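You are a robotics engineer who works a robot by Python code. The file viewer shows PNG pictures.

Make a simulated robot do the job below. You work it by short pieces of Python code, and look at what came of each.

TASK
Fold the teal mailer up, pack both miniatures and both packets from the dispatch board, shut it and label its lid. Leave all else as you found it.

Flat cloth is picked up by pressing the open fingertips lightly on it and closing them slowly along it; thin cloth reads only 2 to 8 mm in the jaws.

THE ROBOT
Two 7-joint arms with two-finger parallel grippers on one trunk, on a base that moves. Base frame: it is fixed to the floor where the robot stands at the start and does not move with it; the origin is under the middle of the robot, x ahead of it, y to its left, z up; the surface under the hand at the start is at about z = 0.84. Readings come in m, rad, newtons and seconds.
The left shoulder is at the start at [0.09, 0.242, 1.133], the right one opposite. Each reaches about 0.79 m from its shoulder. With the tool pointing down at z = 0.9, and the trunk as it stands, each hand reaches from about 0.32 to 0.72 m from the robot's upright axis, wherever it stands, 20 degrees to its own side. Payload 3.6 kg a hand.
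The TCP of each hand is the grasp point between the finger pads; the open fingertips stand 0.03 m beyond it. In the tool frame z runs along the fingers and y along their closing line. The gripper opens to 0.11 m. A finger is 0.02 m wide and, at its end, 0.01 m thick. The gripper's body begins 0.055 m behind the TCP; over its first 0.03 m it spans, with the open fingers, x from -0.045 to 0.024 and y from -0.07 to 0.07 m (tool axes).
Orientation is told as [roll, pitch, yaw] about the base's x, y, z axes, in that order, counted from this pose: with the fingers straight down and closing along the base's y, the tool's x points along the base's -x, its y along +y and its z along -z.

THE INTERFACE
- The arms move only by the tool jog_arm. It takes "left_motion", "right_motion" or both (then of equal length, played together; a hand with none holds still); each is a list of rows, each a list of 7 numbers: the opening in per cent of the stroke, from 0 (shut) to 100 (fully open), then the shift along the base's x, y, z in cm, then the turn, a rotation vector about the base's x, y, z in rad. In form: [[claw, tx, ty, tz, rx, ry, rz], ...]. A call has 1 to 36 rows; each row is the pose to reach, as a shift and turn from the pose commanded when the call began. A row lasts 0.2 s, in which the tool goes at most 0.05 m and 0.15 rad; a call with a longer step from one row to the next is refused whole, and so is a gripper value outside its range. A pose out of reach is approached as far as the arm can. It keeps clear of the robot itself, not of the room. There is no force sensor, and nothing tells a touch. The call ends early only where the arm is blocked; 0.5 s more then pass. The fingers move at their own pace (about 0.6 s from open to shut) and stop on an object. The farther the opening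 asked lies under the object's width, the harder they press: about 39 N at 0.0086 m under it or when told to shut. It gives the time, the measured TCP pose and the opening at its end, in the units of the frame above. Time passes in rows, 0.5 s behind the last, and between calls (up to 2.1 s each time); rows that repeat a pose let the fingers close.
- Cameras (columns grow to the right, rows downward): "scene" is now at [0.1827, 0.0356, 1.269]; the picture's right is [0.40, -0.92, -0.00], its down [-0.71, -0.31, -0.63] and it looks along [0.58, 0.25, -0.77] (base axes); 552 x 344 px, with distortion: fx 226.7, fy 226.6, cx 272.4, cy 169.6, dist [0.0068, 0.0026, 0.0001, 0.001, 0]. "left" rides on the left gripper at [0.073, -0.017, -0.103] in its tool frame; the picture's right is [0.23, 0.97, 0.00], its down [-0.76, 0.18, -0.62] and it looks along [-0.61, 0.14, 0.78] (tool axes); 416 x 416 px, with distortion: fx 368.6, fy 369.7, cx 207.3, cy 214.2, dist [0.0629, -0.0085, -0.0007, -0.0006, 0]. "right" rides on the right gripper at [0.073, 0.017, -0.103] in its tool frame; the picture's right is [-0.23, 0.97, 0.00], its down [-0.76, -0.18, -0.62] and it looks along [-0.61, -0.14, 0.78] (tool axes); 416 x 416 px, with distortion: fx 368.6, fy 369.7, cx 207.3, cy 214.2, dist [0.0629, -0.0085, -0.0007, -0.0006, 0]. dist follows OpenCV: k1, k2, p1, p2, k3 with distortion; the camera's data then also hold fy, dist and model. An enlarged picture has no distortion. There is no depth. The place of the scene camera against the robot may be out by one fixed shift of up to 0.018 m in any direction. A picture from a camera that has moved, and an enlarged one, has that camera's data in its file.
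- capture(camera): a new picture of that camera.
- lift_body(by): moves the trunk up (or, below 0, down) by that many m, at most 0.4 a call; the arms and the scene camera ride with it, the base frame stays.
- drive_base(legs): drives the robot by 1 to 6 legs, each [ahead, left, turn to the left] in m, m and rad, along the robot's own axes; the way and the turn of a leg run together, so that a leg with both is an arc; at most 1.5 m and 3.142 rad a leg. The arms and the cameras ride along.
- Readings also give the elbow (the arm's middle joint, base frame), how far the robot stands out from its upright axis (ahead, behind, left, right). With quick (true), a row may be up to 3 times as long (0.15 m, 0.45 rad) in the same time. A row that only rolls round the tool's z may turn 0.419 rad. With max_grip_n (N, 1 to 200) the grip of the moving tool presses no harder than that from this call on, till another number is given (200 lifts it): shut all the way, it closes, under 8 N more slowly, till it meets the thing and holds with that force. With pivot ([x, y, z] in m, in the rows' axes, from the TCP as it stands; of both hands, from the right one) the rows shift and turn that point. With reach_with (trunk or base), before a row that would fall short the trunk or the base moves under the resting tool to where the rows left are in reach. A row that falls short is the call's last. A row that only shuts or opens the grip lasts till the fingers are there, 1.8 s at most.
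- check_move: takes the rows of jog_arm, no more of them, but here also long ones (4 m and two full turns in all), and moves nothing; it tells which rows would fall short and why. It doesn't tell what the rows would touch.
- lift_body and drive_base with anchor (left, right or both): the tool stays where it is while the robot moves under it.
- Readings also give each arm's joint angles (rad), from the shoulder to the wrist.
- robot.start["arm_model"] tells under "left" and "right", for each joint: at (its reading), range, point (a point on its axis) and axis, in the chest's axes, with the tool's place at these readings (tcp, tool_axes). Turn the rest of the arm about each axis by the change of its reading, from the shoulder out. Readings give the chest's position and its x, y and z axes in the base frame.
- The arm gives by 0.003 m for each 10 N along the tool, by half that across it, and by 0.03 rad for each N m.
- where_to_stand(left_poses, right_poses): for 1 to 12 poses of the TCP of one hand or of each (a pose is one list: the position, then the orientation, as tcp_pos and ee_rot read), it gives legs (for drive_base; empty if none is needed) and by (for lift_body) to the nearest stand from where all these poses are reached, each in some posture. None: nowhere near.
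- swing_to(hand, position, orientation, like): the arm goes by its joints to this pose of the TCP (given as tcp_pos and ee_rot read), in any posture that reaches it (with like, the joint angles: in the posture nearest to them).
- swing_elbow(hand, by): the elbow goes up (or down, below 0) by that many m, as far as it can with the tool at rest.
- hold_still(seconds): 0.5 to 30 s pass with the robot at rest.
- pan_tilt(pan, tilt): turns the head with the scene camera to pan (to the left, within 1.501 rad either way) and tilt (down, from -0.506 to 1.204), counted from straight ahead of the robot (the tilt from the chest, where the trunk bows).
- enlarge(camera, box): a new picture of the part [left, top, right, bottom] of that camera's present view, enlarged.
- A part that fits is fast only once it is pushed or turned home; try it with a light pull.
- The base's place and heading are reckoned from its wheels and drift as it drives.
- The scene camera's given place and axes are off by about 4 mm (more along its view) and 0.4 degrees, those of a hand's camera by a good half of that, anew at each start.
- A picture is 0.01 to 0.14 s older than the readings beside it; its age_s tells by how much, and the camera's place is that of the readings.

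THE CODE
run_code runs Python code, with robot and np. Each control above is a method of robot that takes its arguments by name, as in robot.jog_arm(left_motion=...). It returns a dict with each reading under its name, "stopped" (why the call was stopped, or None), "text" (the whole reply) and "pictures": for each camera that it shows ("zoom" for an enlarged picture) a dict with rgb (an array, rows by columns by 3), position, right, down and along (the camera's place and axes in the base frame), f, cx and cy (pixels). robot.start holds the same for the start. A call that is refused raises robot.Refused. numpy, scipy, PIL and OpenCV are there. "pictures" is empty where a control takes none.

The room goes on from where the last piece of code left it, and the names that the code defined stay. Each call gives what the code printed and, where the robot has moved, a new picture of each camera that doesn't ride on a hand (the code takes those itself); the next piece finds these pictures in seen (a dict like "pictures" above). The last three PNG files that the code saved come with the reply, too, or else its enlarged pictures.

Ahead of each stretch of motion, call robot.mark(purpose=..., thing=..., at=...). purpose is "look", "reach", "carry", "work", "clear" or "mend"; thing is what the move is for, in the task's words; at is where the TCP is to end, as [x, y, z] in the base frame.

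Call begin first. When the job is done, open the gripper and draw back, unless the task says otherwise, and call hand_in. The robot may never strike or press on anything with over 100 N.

Request:
begin()

```text
The code runs in /workdir/runs/start0.
time_s: 0.0
left_tcp_pos: [0.3851, 0.3469, 0.9722]
left_ee_rot: [0.0, 0.002, 0.001]
left_opening: 0.1103
left_joint angles: [1.168, 1.333, -0.796, 2.246, 2.398, -2.26, 1.677]
left_elbow: [0.1802, 0.5388, 1.1]
right_tcp_pos: [0.4112, -0.0198, 1.0812]
right_ee_rot: [0.0, 0.002, 0.0]
right_opening: 0.1099
right_joint angles: [2.246, 0.298, -1.651, 1.827, -1.695, 1.841, -2.227]
right_elbow: [0.362, -0.3053, 1.273]
trunk travel left (down, up): [-0.25, 0.513]
robot x, y, heading: [0.0005, -0.0006, 0.002]
stands out: [0.47, 0.273, 0.612, 0.359]
chest position: [0.0712, 0.0007, 1.1368]
chest axes: [[0.9805, 0.0, -0.1965], [0.0, 1.0, -0.0002], [0.1965, 0.0002, 0.9805]]
head pan, tilt: [0.412, 0.885]
at 0 s; pictures: scene
```

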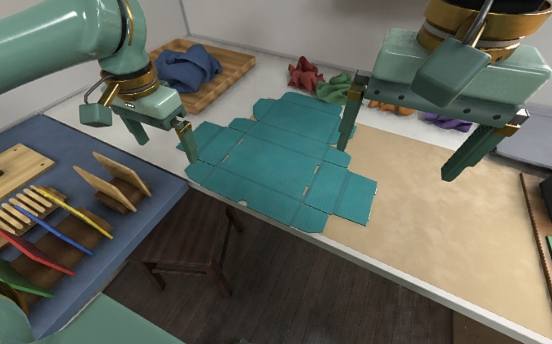

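```python
import json
print({k:v for k,v in robot.start.items() if k not in('pictures','text')})
from PIL import Image
def save(p,name,scale=1):
    im=Image.fromarray(p['rgb'])
    if scale!=1: im=im.resize((int(im.width*scale),int(im.height*scale)),Image.LANCZOS)
    im.save(name)
r=robot.capture(camera='scene'); 
print({k:v for k,v in r['pictures']['scene'].items() if k!='rgb'})
S0=r['pictures']['scene']
save(S0,'s.png',2.5)
L0=robot.capture(camera='left')['pictures']['left']; save(L0,'l.png',2)
R0=robot.capture(camera='right')['pictures']['right']; save(R0,'r.png',2)
```

```text
{'stopped': None, 'time_s': 0.0, 'left_tcp_pos': [0.3851, 0.3469, 0.9722], 'left_ee_rot': [0.0, 0.002, 0.001], 'left_opening': 0.1103, 'left_joint angles': [1.168, 1.333, -0.796, 2.246, 2.398, -2.26, 1.677], 'left_elbow': [0.1802, 0.5388, 1.1], 'right_tcp_pos': [0.4112, -0.0198, 1.0812], 'right_ee_rot': [0.0, 0.002, 0.0], 'right_opening': 0.1099, 'right_joint angles': [2.246, 0.298, -1.651, 1.827, -1.695, 1.841, -2.227], 'right_elbow': [0.362, -0.3053, 1.273], 'trunk travel left (down, up)': [-0.25, 0.513], 'robot x, y, heading': [0.0005, -0.0006, 0.002], 'stands out': [0.47, 0.273, 0.612, 0.359], 'chest position': [0.0712, 0.0007, 1.1368], 'chest axes': [[0.9805, 0.0, -0.1965], [0.0, 1.0, -0.0002], [0.1965, 0.0002, 0.9805]], 'head pan, tilt': [0.412, 0.885], 'arm_model': {'left': {'at': [1.16728, 1.33308, -0.79587, 2.24589, 2.39738, -2.26038, 1.67709], 'range': [[-1.15192, 2.96706], [-0.40143, 2.56563], [-2.56563, 2.56563], [0.03491, 2.51327], [-2.86234, 2.86234], [-2.86234, 2.86234], [-3.00197, 3.00197]], 'point': [[0.0193, 0.1735, 0.0002], [0.0193, 0.2415, 0.0002], [0.0396, 0.3325, -0.0084], [0.1136, 0.5398, -0.0177], [0.1884, 0.4908, 0.019], [0.3014, 0.3461, 0.087], [0.3123, 0.3461, 0.0331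]], 'axis': [[0.0, -1.0, -0.0002], [0.3921, -0.0001, 0.9199], [-0.2167, -0.9719, 0.0922], [0.3453, -0.1646, -0.9239], [-0.5774, 0.7388, -0.3474], [-0.9427, 0.0911, 0.3209], [-0.1969, 0.0001, 0.9804]], 'slides': [False, False, False, False, False, False, False], 'tcp': [0.3388, 0.3461, -0.0993], 'tool_axes': [[-0.9804, -0.0011, -0.1969], [-0.001, 1.0, -0.0003], [0.1969, -0.0001, -0.9804]]}, 'right': {'at': [2.24659, 0.29932, -1.65143, 1.82701, -1.69384, 1.84132, -2.22617], 'range': [[-1.15192, 2.96706], [-0.40143, 2.56563], [-2.56563, 2.56563], [0.03491, 2.51327], [-2.86234, 2.86234], [-2.86234, 2.86234], [-3.00197, 3.00197]], 'point': [[0.0194, -0.1739, 0.0001], [0.0194, -0.2419, 0.0001], [0.0891, -0.2695, 0.0561], [0.26, -0.3061, 0.1903], [0.2906, -0.2156, 0.2049], [0.3066, -0.0206, 0.1982], [0.3174, -0.0205, 0.1442]], 'axis': [[0.0, -1.0, -0.0002], [0.6259, 0.0001, -0.7799], [0.7452, -0.2949, 0.598], [-0.6053, 0.0769, 0.7922], [0.0817, 0.9961, -0.0343], [-0.5752, 0.5278, -0.6249], [0.196, 0.0002, -0.9806]], 'slides': [False, False, False, False, False, False, False], 'tcp': [0.3439, -0.0205, 0.0118], 'tool_axes': [[-0.9806, -0.0001, -0.196], [-0.0002, 1.0, 0.0002], [0.196, 0.0002, -0.9806]]}}}
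{'position': array([0.1827, 0.0356, 1.269 ]), 'right': array([ 3.999e-01, -9.165e-01, -1.000e-04]), 'down': array([-0.7093, -0.3095, -0.6333]), 'along': array([ 0.5805,  0.2533, -0.7739]), 'f': 226.7, 'cx': 272.4, 'cy': 169.6, 'fy': 226.6, 'dist': array([0.0068, 0.0026, 0.0001, 0.001 , 0.    ]), 'model': 'radial', 'age_s': 0.078}
at 0 s; pictures: s.png, l.png, r.png
```

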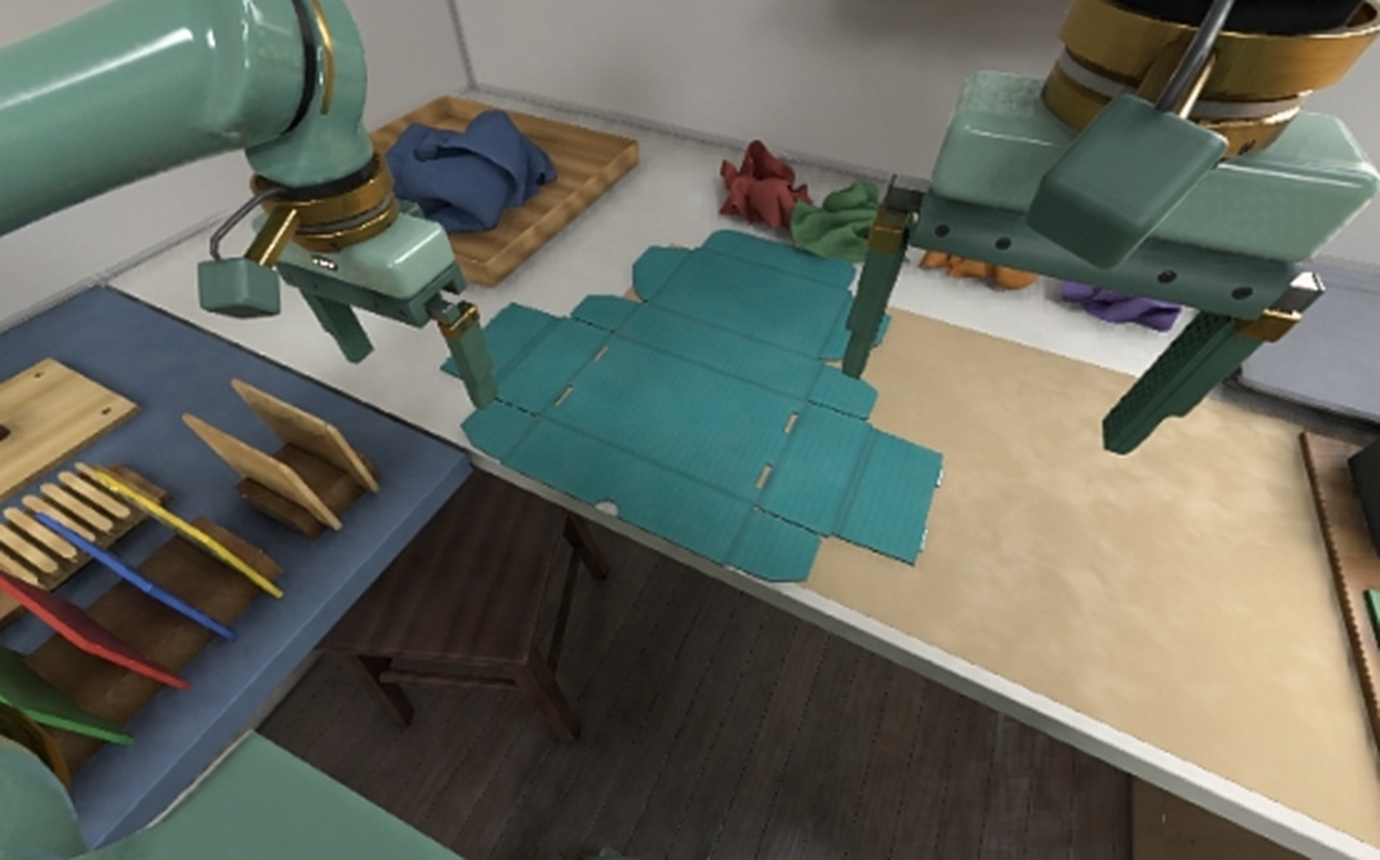

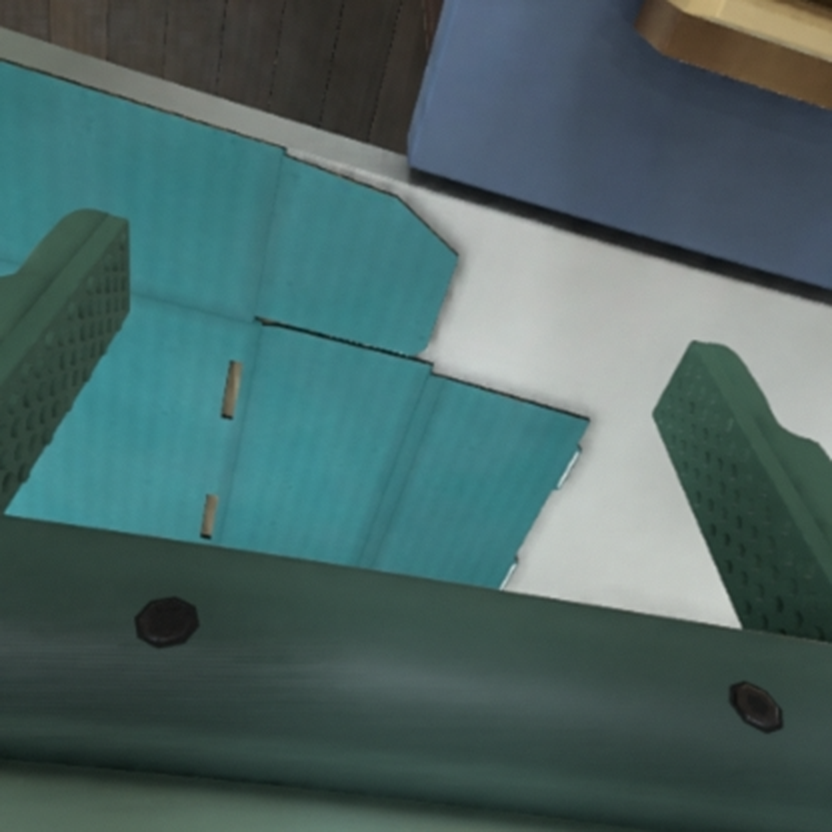

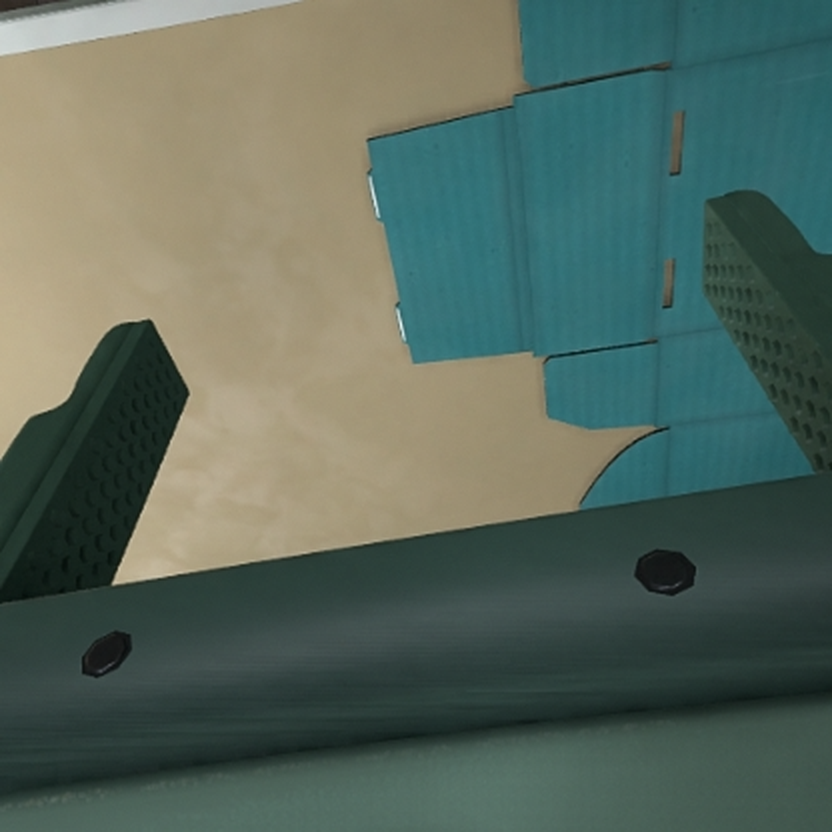

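```python
Z1=robot.enlarge(camera='scene',box=[170,80,390,240])['pictures']['zoom']
print({k:v for k,v in Z1.items() if k!='rgb'},Z1['rgb'].shape)
save(Z1,'z1.png',2)
```

```text
{'position': array([0.1827, 0.0356, 1.269 ]), 'right': array([ 3.999e-01, -9.165e-01, -1.000e-04]), 'down': array([-0.7093, -0.3095, -0.6333]), 'along': array([ 0.5805,  0.2533, -0.7739]), 'f': 491.3, 'cx': 259.8, 'cy': 194.0, 'age_s': 0.078} (347, 552, 3)
at 0 s; pictures: z1.png
```

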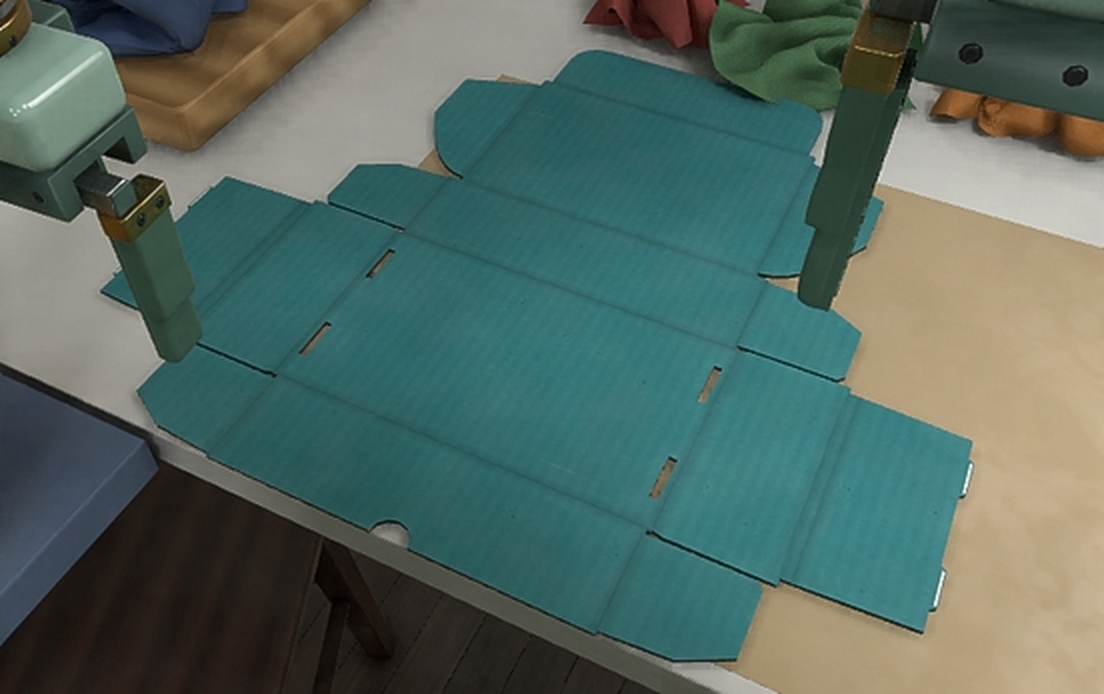

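```python
import cv2
from scipy.spatial.transform import Rotation as Rot
def proj(p,P):
    P=np.asarray(P,float); d=P-np.asarray(p['position'])
    x=d@p['right']; y=d@p['down']; z=d@p['along']
    z=np.where(z<1e-4,1e-4,z)
    x=x/z;y=y/z
    if 'dist' in p and p['dist'] is not None:
        k1,k2,p1,p2,k3=p['dist']; r2=np.minimum(x*x+y*y,4)
        rad=1+k1*r2+k2*r2**2+k3*r2**3
        x,y=x*rad+2*p1*x*y+p2*(r2+2*x*x), y*rad+p1*(r2+2*y*y)+2*p2*x*y
    return np.stack([p['f']*x+p['cx'],p.get('fy',p['f'])*y+p['cy']],-1)
def ray(p,uv):
    K=np.array([[p['f'],0,p['cx']],[0,p.get('fy',p['f']),p['cy']],[0,0,1.]])
    D=np.array(p['dist'],float) if p.get('dist') is not None else np.zeros(5)
    n=cv2.undistortPoints(np.array(uv,float).reshape(-1,1,2),K,D).reshape(-1,2)
    d=n[:,:1]*p['right']+n[:,1:]*p['down']+p['along']
    return d/np.linalg.norm(d,axis=1,keepdims=True)
def bp(p,uv,z):
    d=ray(p,uv); o=np.asarray(p['position']); t=(z-o[2])/d[:,2]
    return o+d*t[:,None]
def tri(obs):
    A=np.zeros((3,3));b=np.zeros(3)
    for p,uv in obs:
        d=ray(p,[uv])[0];M=np.eye(3)-np.outer(d,d);A+=M;b+=M@p['position']
    X=np.linalg.solve(A,b)
    return X,[np.round(proj(p,X)-uv,1) for p,uv in obs]
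def top(p,z,xr,yr,res=0.001,grid=0.05,name=None):
    xs=np.arange(xr[1],xr[0],-res); ys=np.arange(yr[1],yr[0],-res)
    X,Y=np.meshgrid(xs,ys,indexing='ij'); P=np.stack([X,Y,np.full_like(X,z)],-1)
    uv=proj(p,P).astype(np.float32)
    im=cv2.remap(p['rgb'],uv[...,0],uv[...,1],cv2.INTER_CUBIC).copy()
    if grid:
        ov=im.copy()
        for x in np.arange(np.ceil(xr[0]/grid)*grid,xr[1],grid):
            r=int(round((xr[1]-x)/res)); cv2.line(ov,(0,r),(im.shape[1],r),(255,255,0),1); cv2.putText(im,f'{x:.2f}',(2,r-2),0,0.4,(255,0,0),1);cv2.putText(ov,f'{x:.2f}',(2,r-2),0,0.4,(255,0,0),1)
        for y in np.arange(np.ceil(yr[0]/grid)*grid,yr[1],grid):
            c=int(round((yr[1]-y)/res)); cv2.line(ov,(c,0),(c,im.shape[0]),(255,255,0),1); cv2.putText(im,f'{y:.2f}',(c+2,12),0,0.4,(255,0,0),1);cv2.putText(ov,f'{y:.2f}',(c+2,12),0,0.4,(255,0,0),1)
        im=cv2.addWeighted(im,0.7,ov,0.3,0)
    if name: Image.fromarray(im).save(name)
    return im
top(Z1,0.84,(0.30,0.85),(-0.15,0.5),res=0.0006,name='t.png')
top(R0,0.84,(0.30,0.85),(-0.15,0.5),res=0.0006,name='tr.png')
top(L0,0.84,(0.30,0.85),(-0.15,0.5),res=0.0006,name='tl.png')
```

```text
at 0 s; pictures: t.png, tr.png, tl.png
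```

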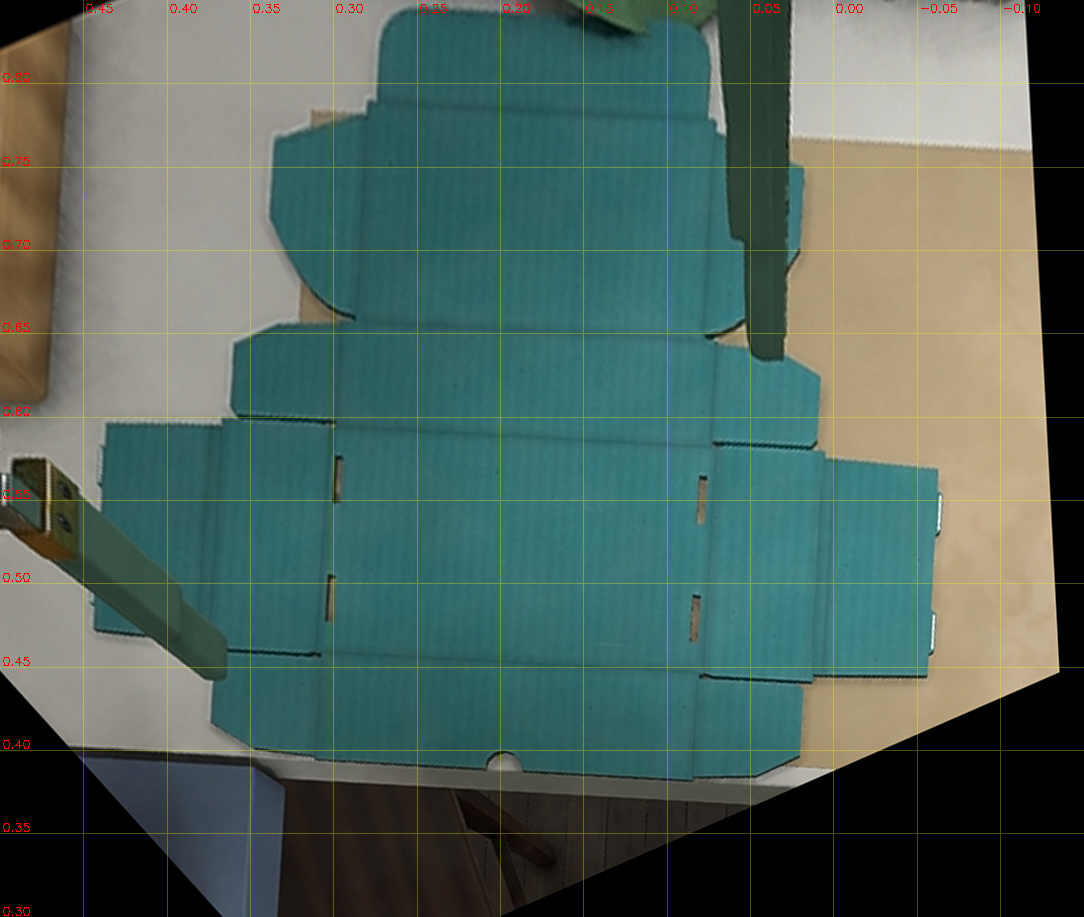

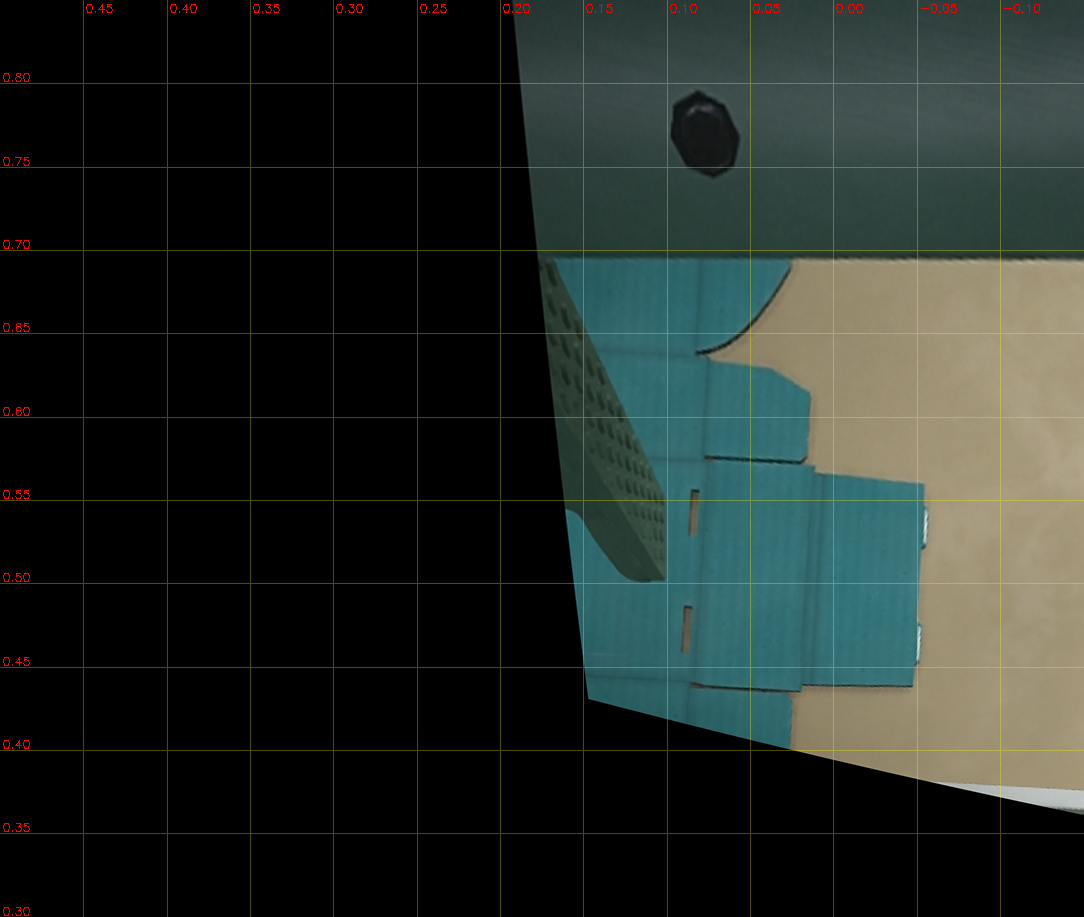

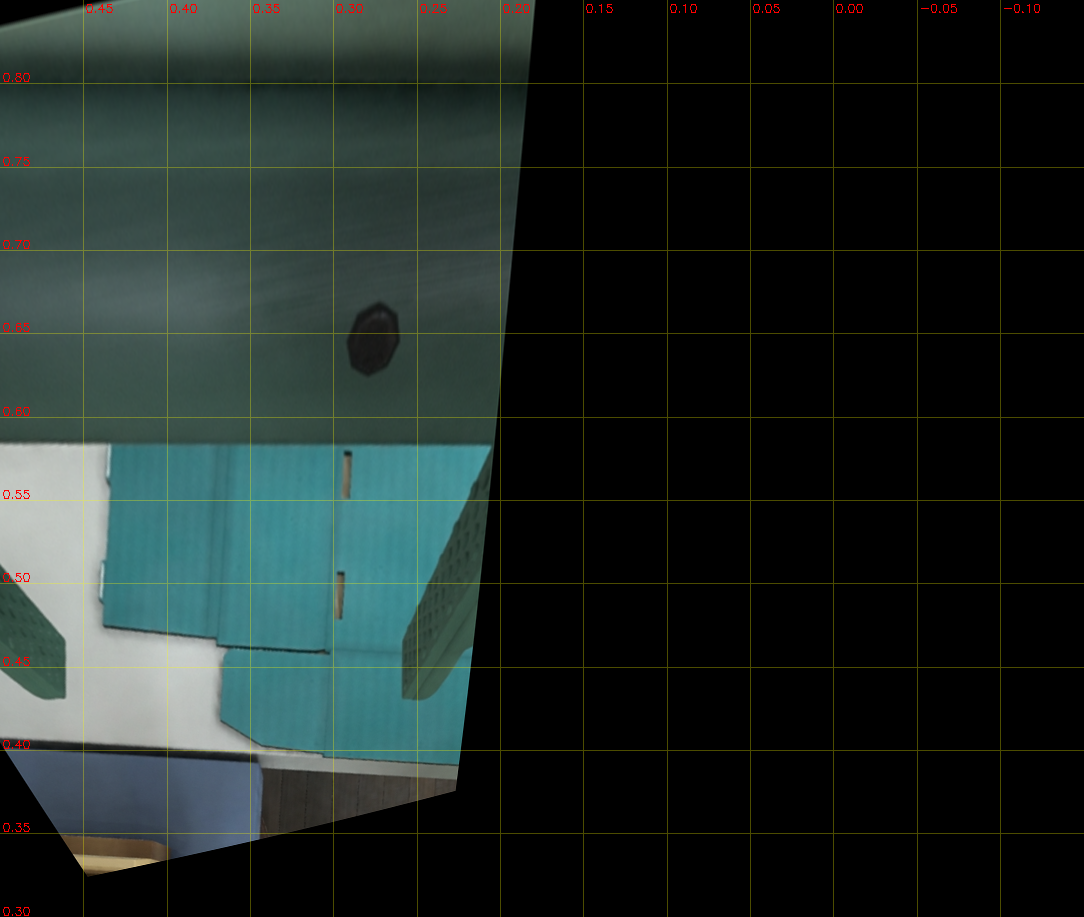

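```python
robot.mark(purpose='look',thing='dispatch board',at=[0.4112,-0.0198,1.0812])
r=robot.pan_tilt(pan=-0.65,tilt=0.70)
print(r['text'])
S1=robot.capture(camera='scene')['pictures']['scene']; save(S1,'s.png',2.5)
```

```text
time_s: 1.7
left_tcp_pos: [0.3851, 0.3469, 0.9722]
left_ee_rot: [0.0, 0.002, 0.001]
left_opening: 0.1103
left_joint angles: [1.168, 1.333, -0.796, 2.246, 2.398, -2.26, 1.677]
left_elbow: [0.1802, 0.5388, 1.1]
right_tcp_pos: [0.4112, -0.0198, 1.0812]
right_ee_rot: [0.0, 0.002, 0.0]
right_opening: 0.1099
right_joint angles: [2.246, 0.298, -1.651, 1.827, -1.695, 1.841, -2.227]
right_elbow: [0.362, -0.3053, 1.273]
trunk travel left (down, up): [-0.25, 0.513]
robot x, y, heading: [0.0005, -0.0006, 0.002]
stands out: [0.471, 0.273, 0.612, 0.359]
chest position: [0.0712, 0.0007, 1.1368]
chest axes: [[0.9805, 0.0, -0.1965], [0.0, 1.0, -0.0002], [0.1965, 0.0002, 0.9805]]
head pan, tilt: [-0.648, 0.702]
at 2 s; pictures: scene, s.png
```

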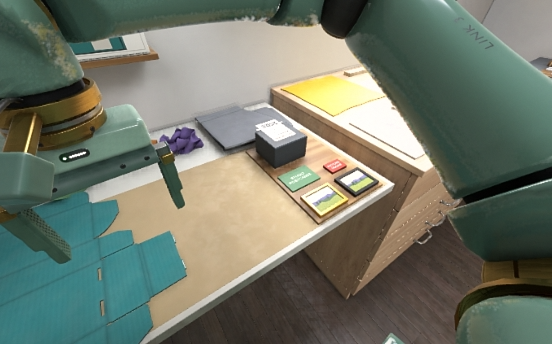

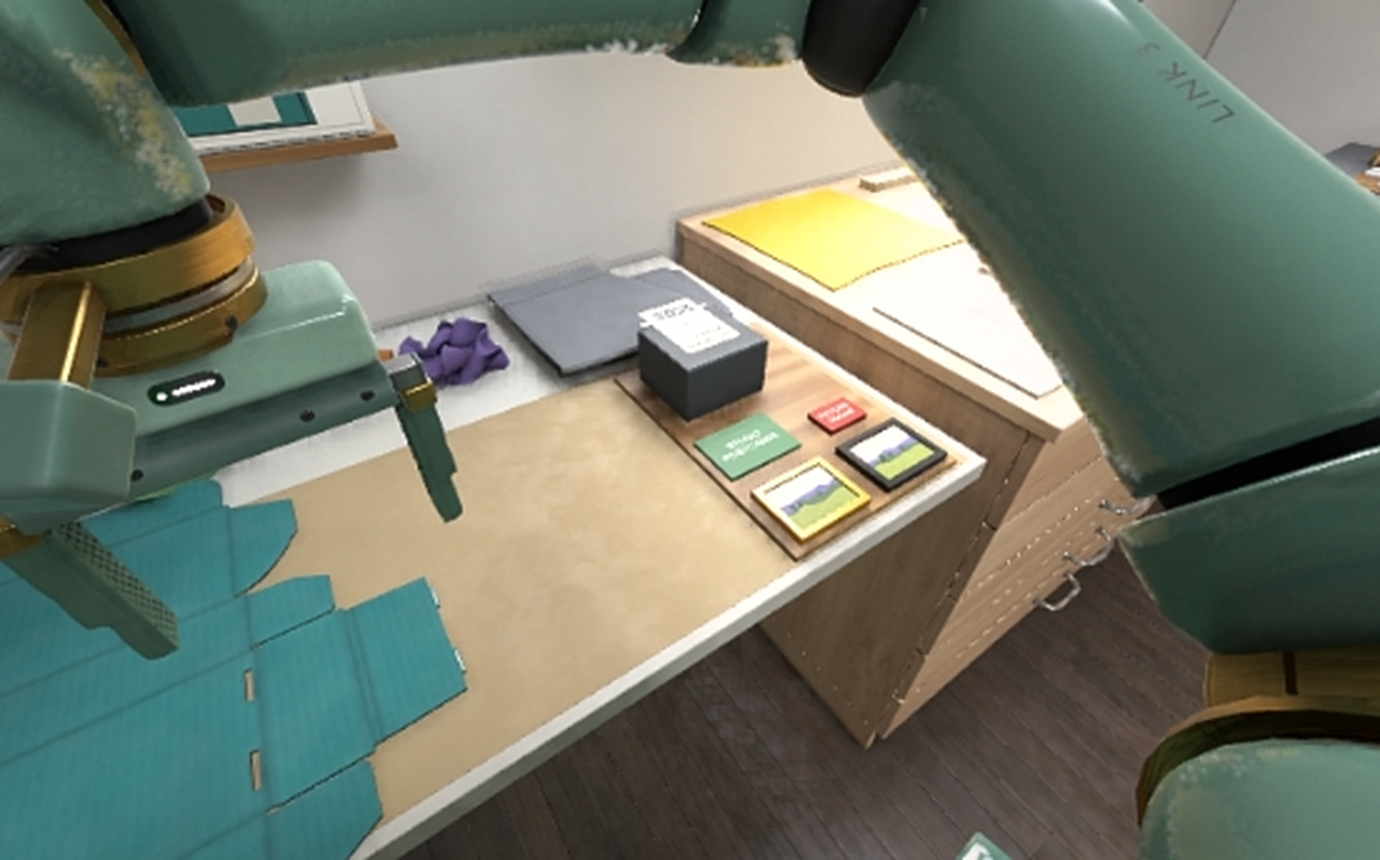

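```python
Z2=robot.enlarge(camera='scene',box=[235,105,405,230])['pictures']['zoom']; save(Z2,'z2.png',2.2)
Z3=robot.enlarge(camera='scene',box=[240,110,330,172])['pictures']['zoom']; save(Z3,'z3.png',2)
top(Z2,0.85,(0.30,0.85),(-0.75,-0.25),res=0.0006,name='t.png')
```

```text
at 2 s; pictures: z2.png, z3.png, t.png
```

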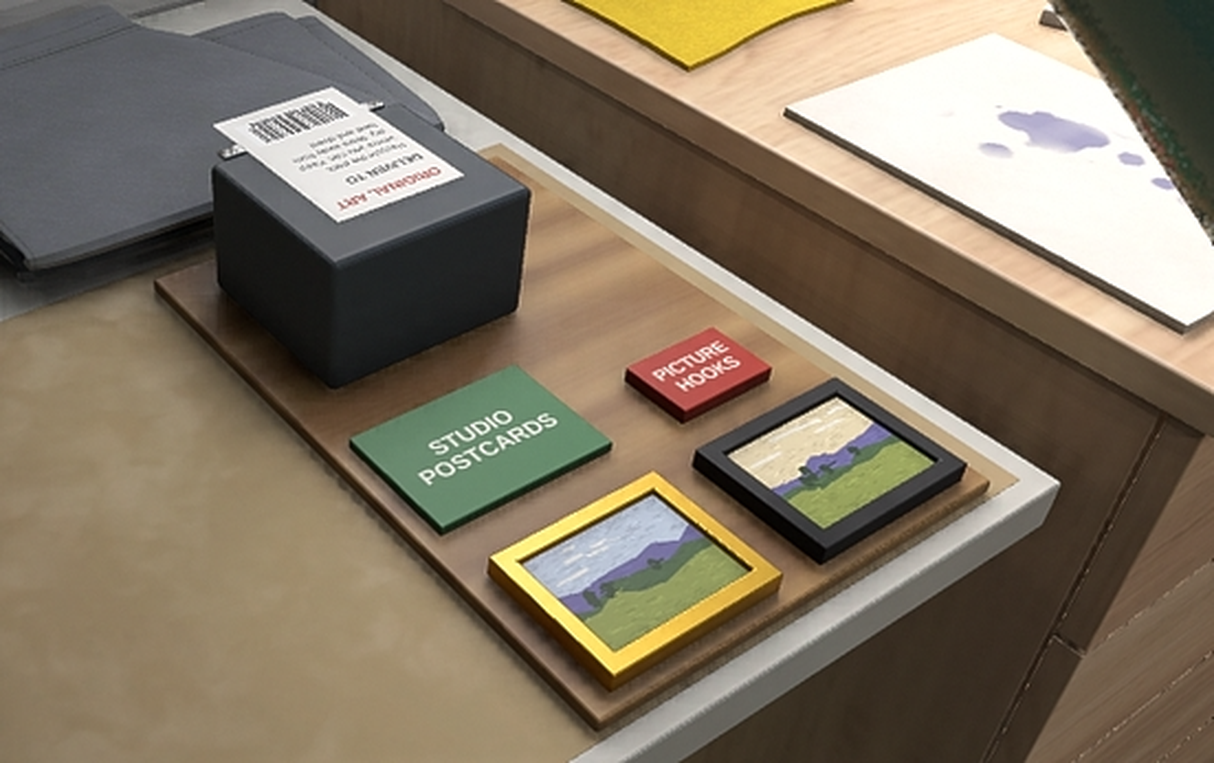

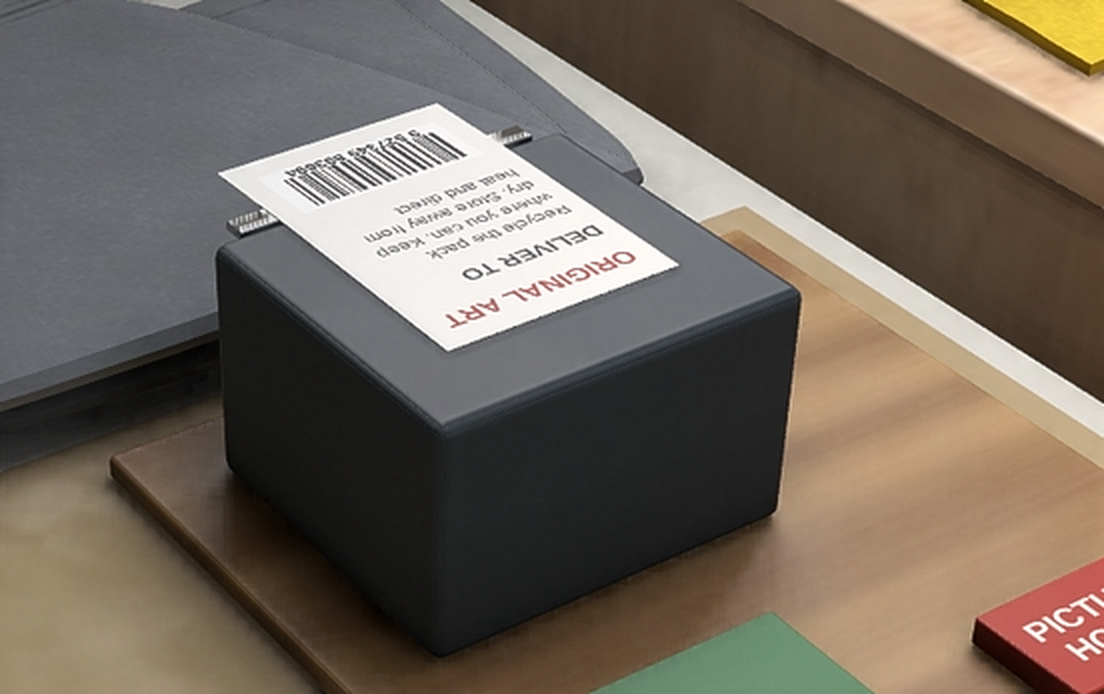

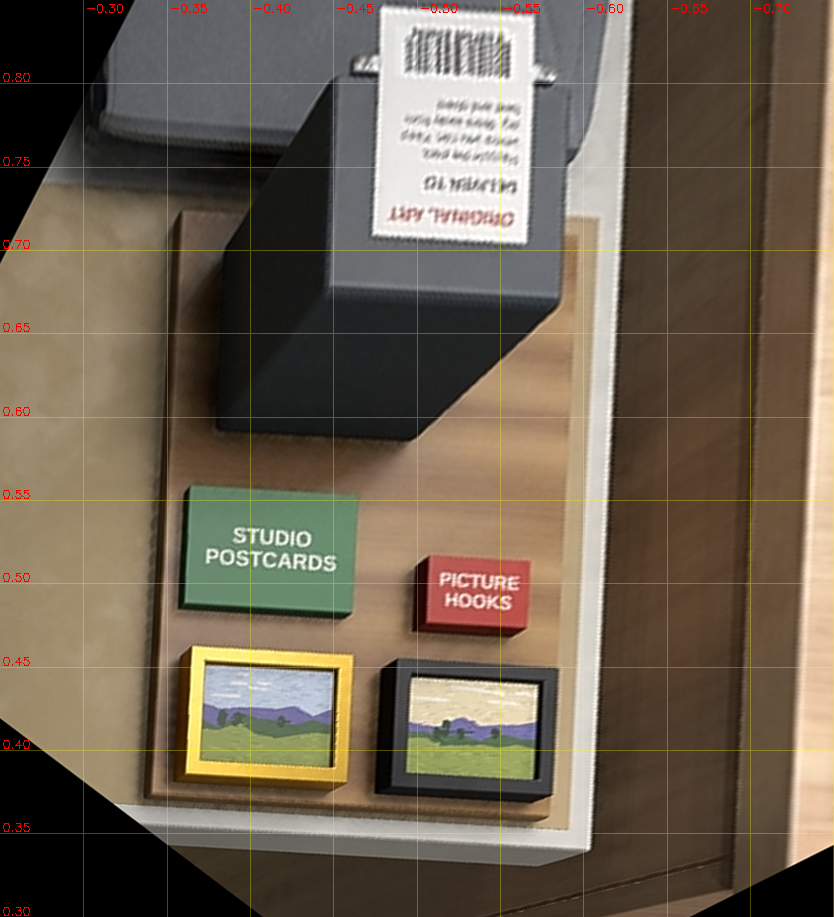

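```python
robot.mark(purpose='look',thing='folding card on the shelf',at=[0.4112,-0.0198,1.0812])
r=robot.pan_tilt(pan=-0.05,tilt=0.25)
S2=robot.capture(camera='scene')['pictures']['scene']; save(S2,'s.png',2.5)
```

```text
at 3 s; pictures: scene, s.png
```

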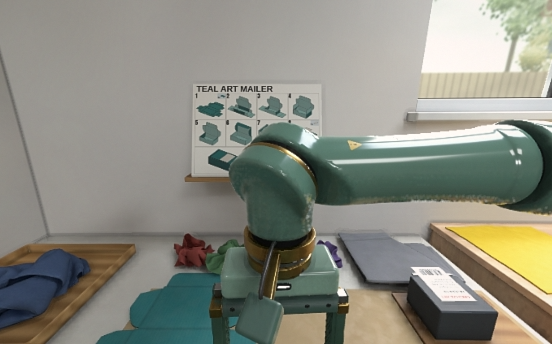

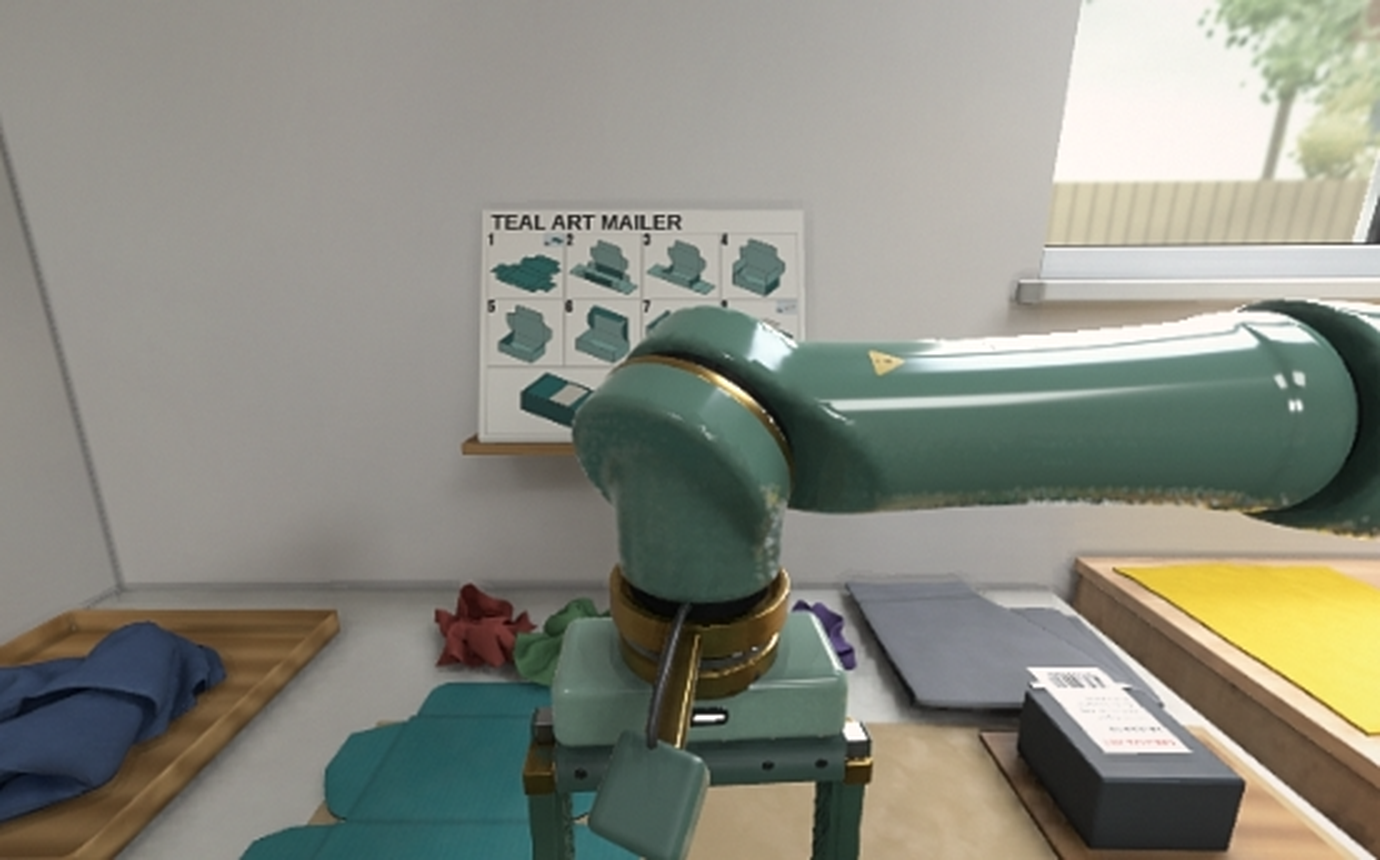

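```python
a=robot.enlarge(camera='scene',box=[190,88,262,133])['pictures']['zoom']; save(a,'a.png',2.2)
a=robot.enlarge(camera='scene',box=[252,88,324,133])['pictures']['zoom']; save(a,'b.png',2.2)
a=robot.enlarge(camera='scene',box=[190,118,282,176])['pictures']['zoom']; save(a,'c.png',2.2)
```

```text
at 3 s; pictures: a.png, b.png, c.png
```

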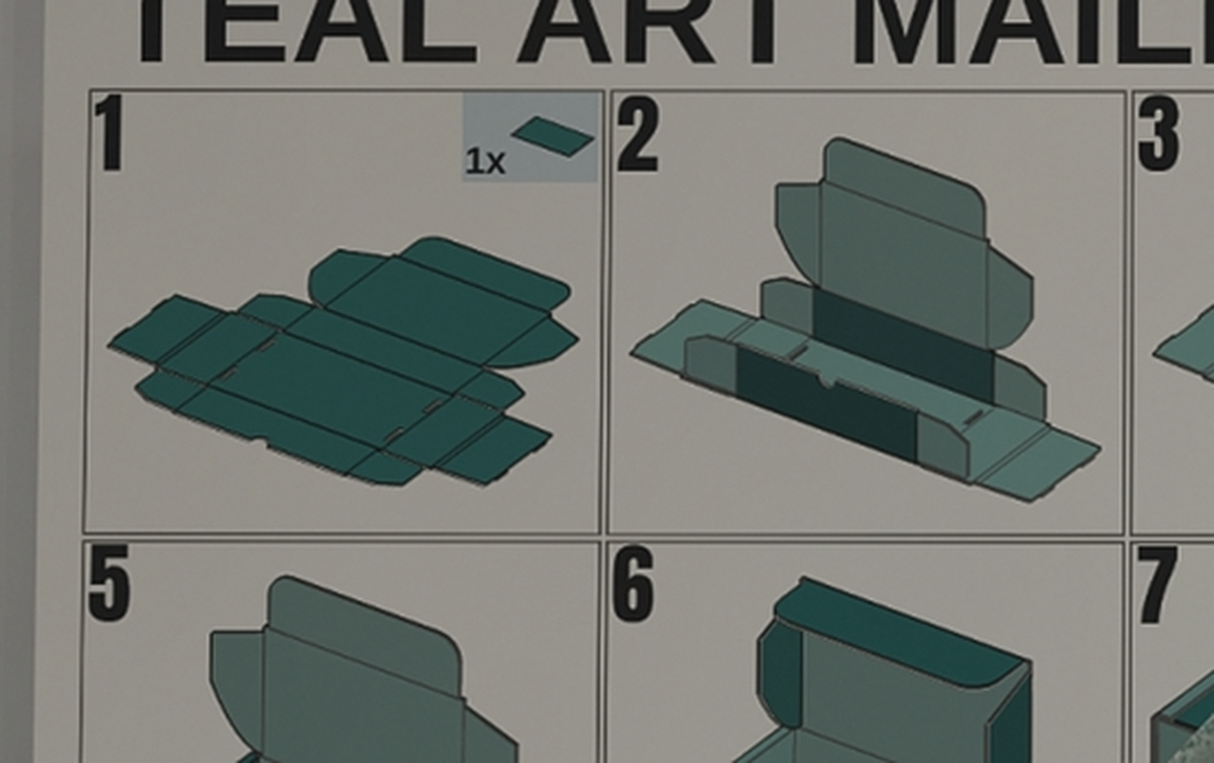

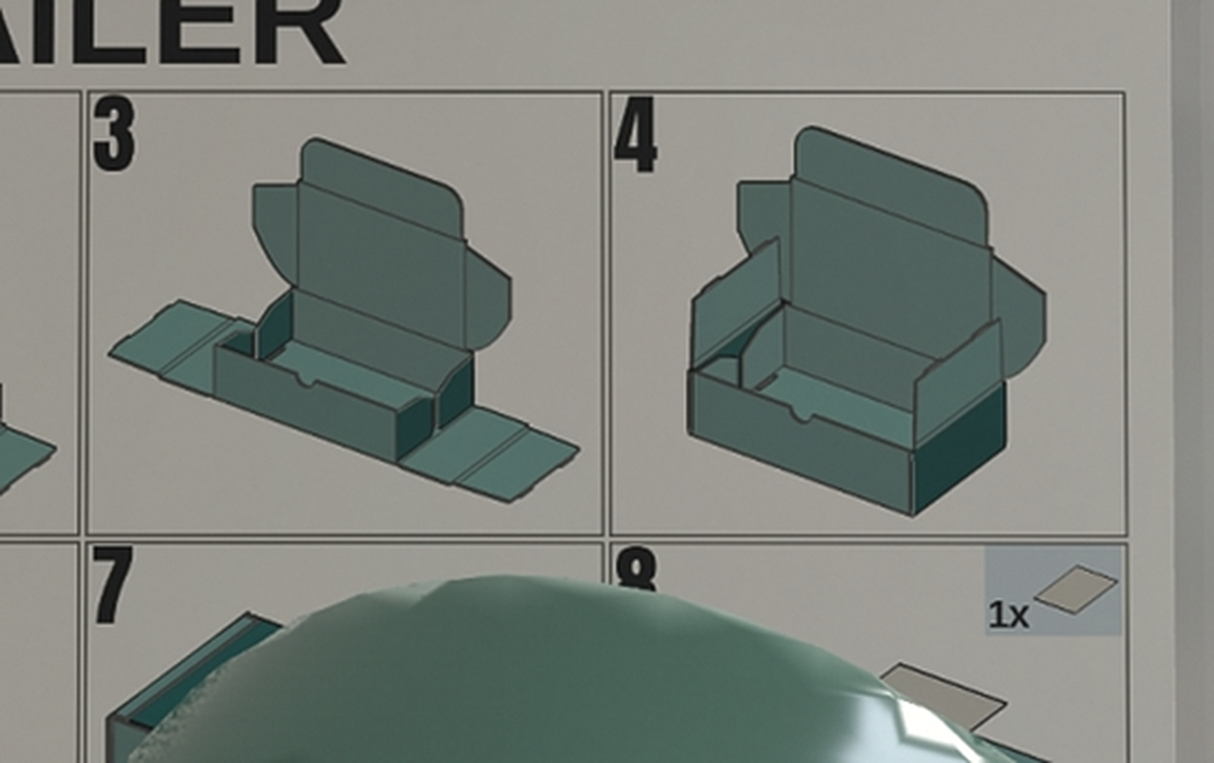

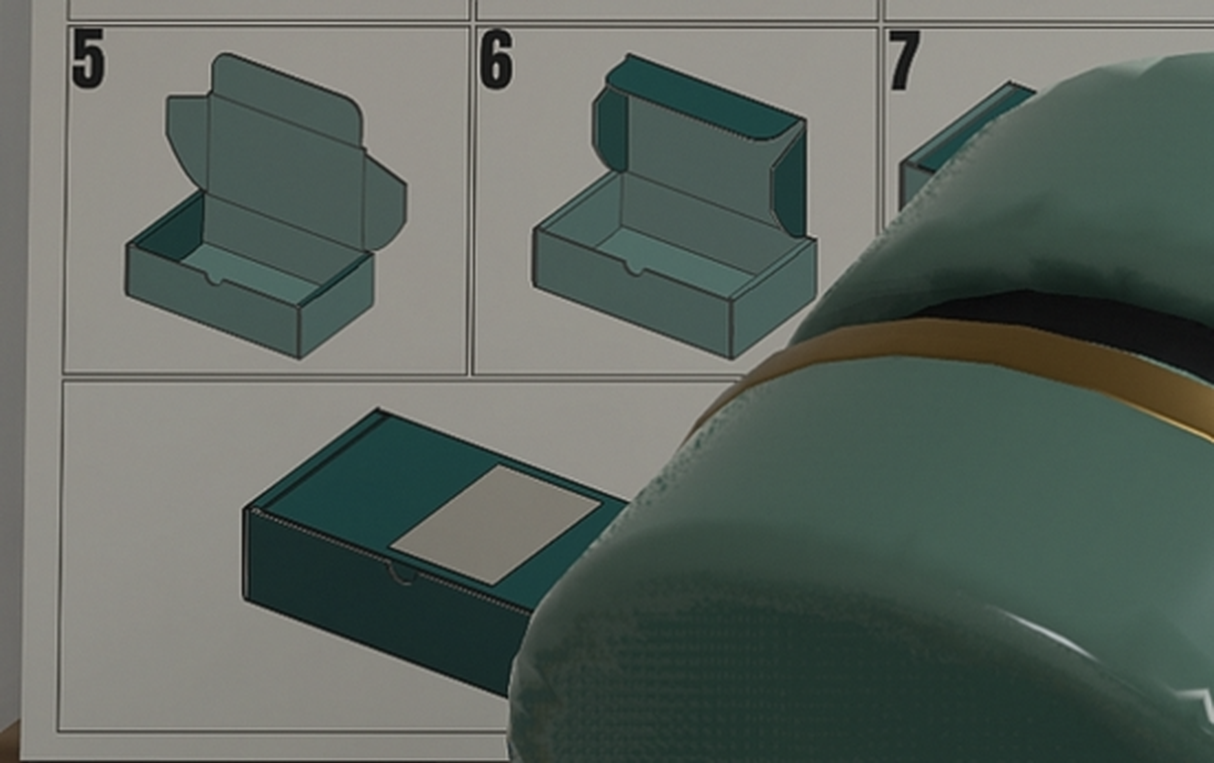

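```python
robot.mark(purpose='look',thing='teal mailer',at=[0.4112,-0.0198,1.0812])
r=robot.pan_tilt(pan=0.25,tilt=0.80)
S3=robot.capture(camera='scene')['pictures']['scene']
def zoom(cam,box,name=None,scale=2):
    p=robot.enlarge(camera=cam,box=[int(b) for b in box])['pictures']['zoom']
    if name: save(p,name,scale)
    return p
ZL=zoom('left',[100,60,310,300],'a.png',2.5)
ZR=zoom('right',[170,20,370,260],'b.png',2.5)
ZS=zoom('scene',[130,85,360,260],'c.png',2.4)
```

```text
at 4 s; pictures: scene, a.png, b.png, c.png
```

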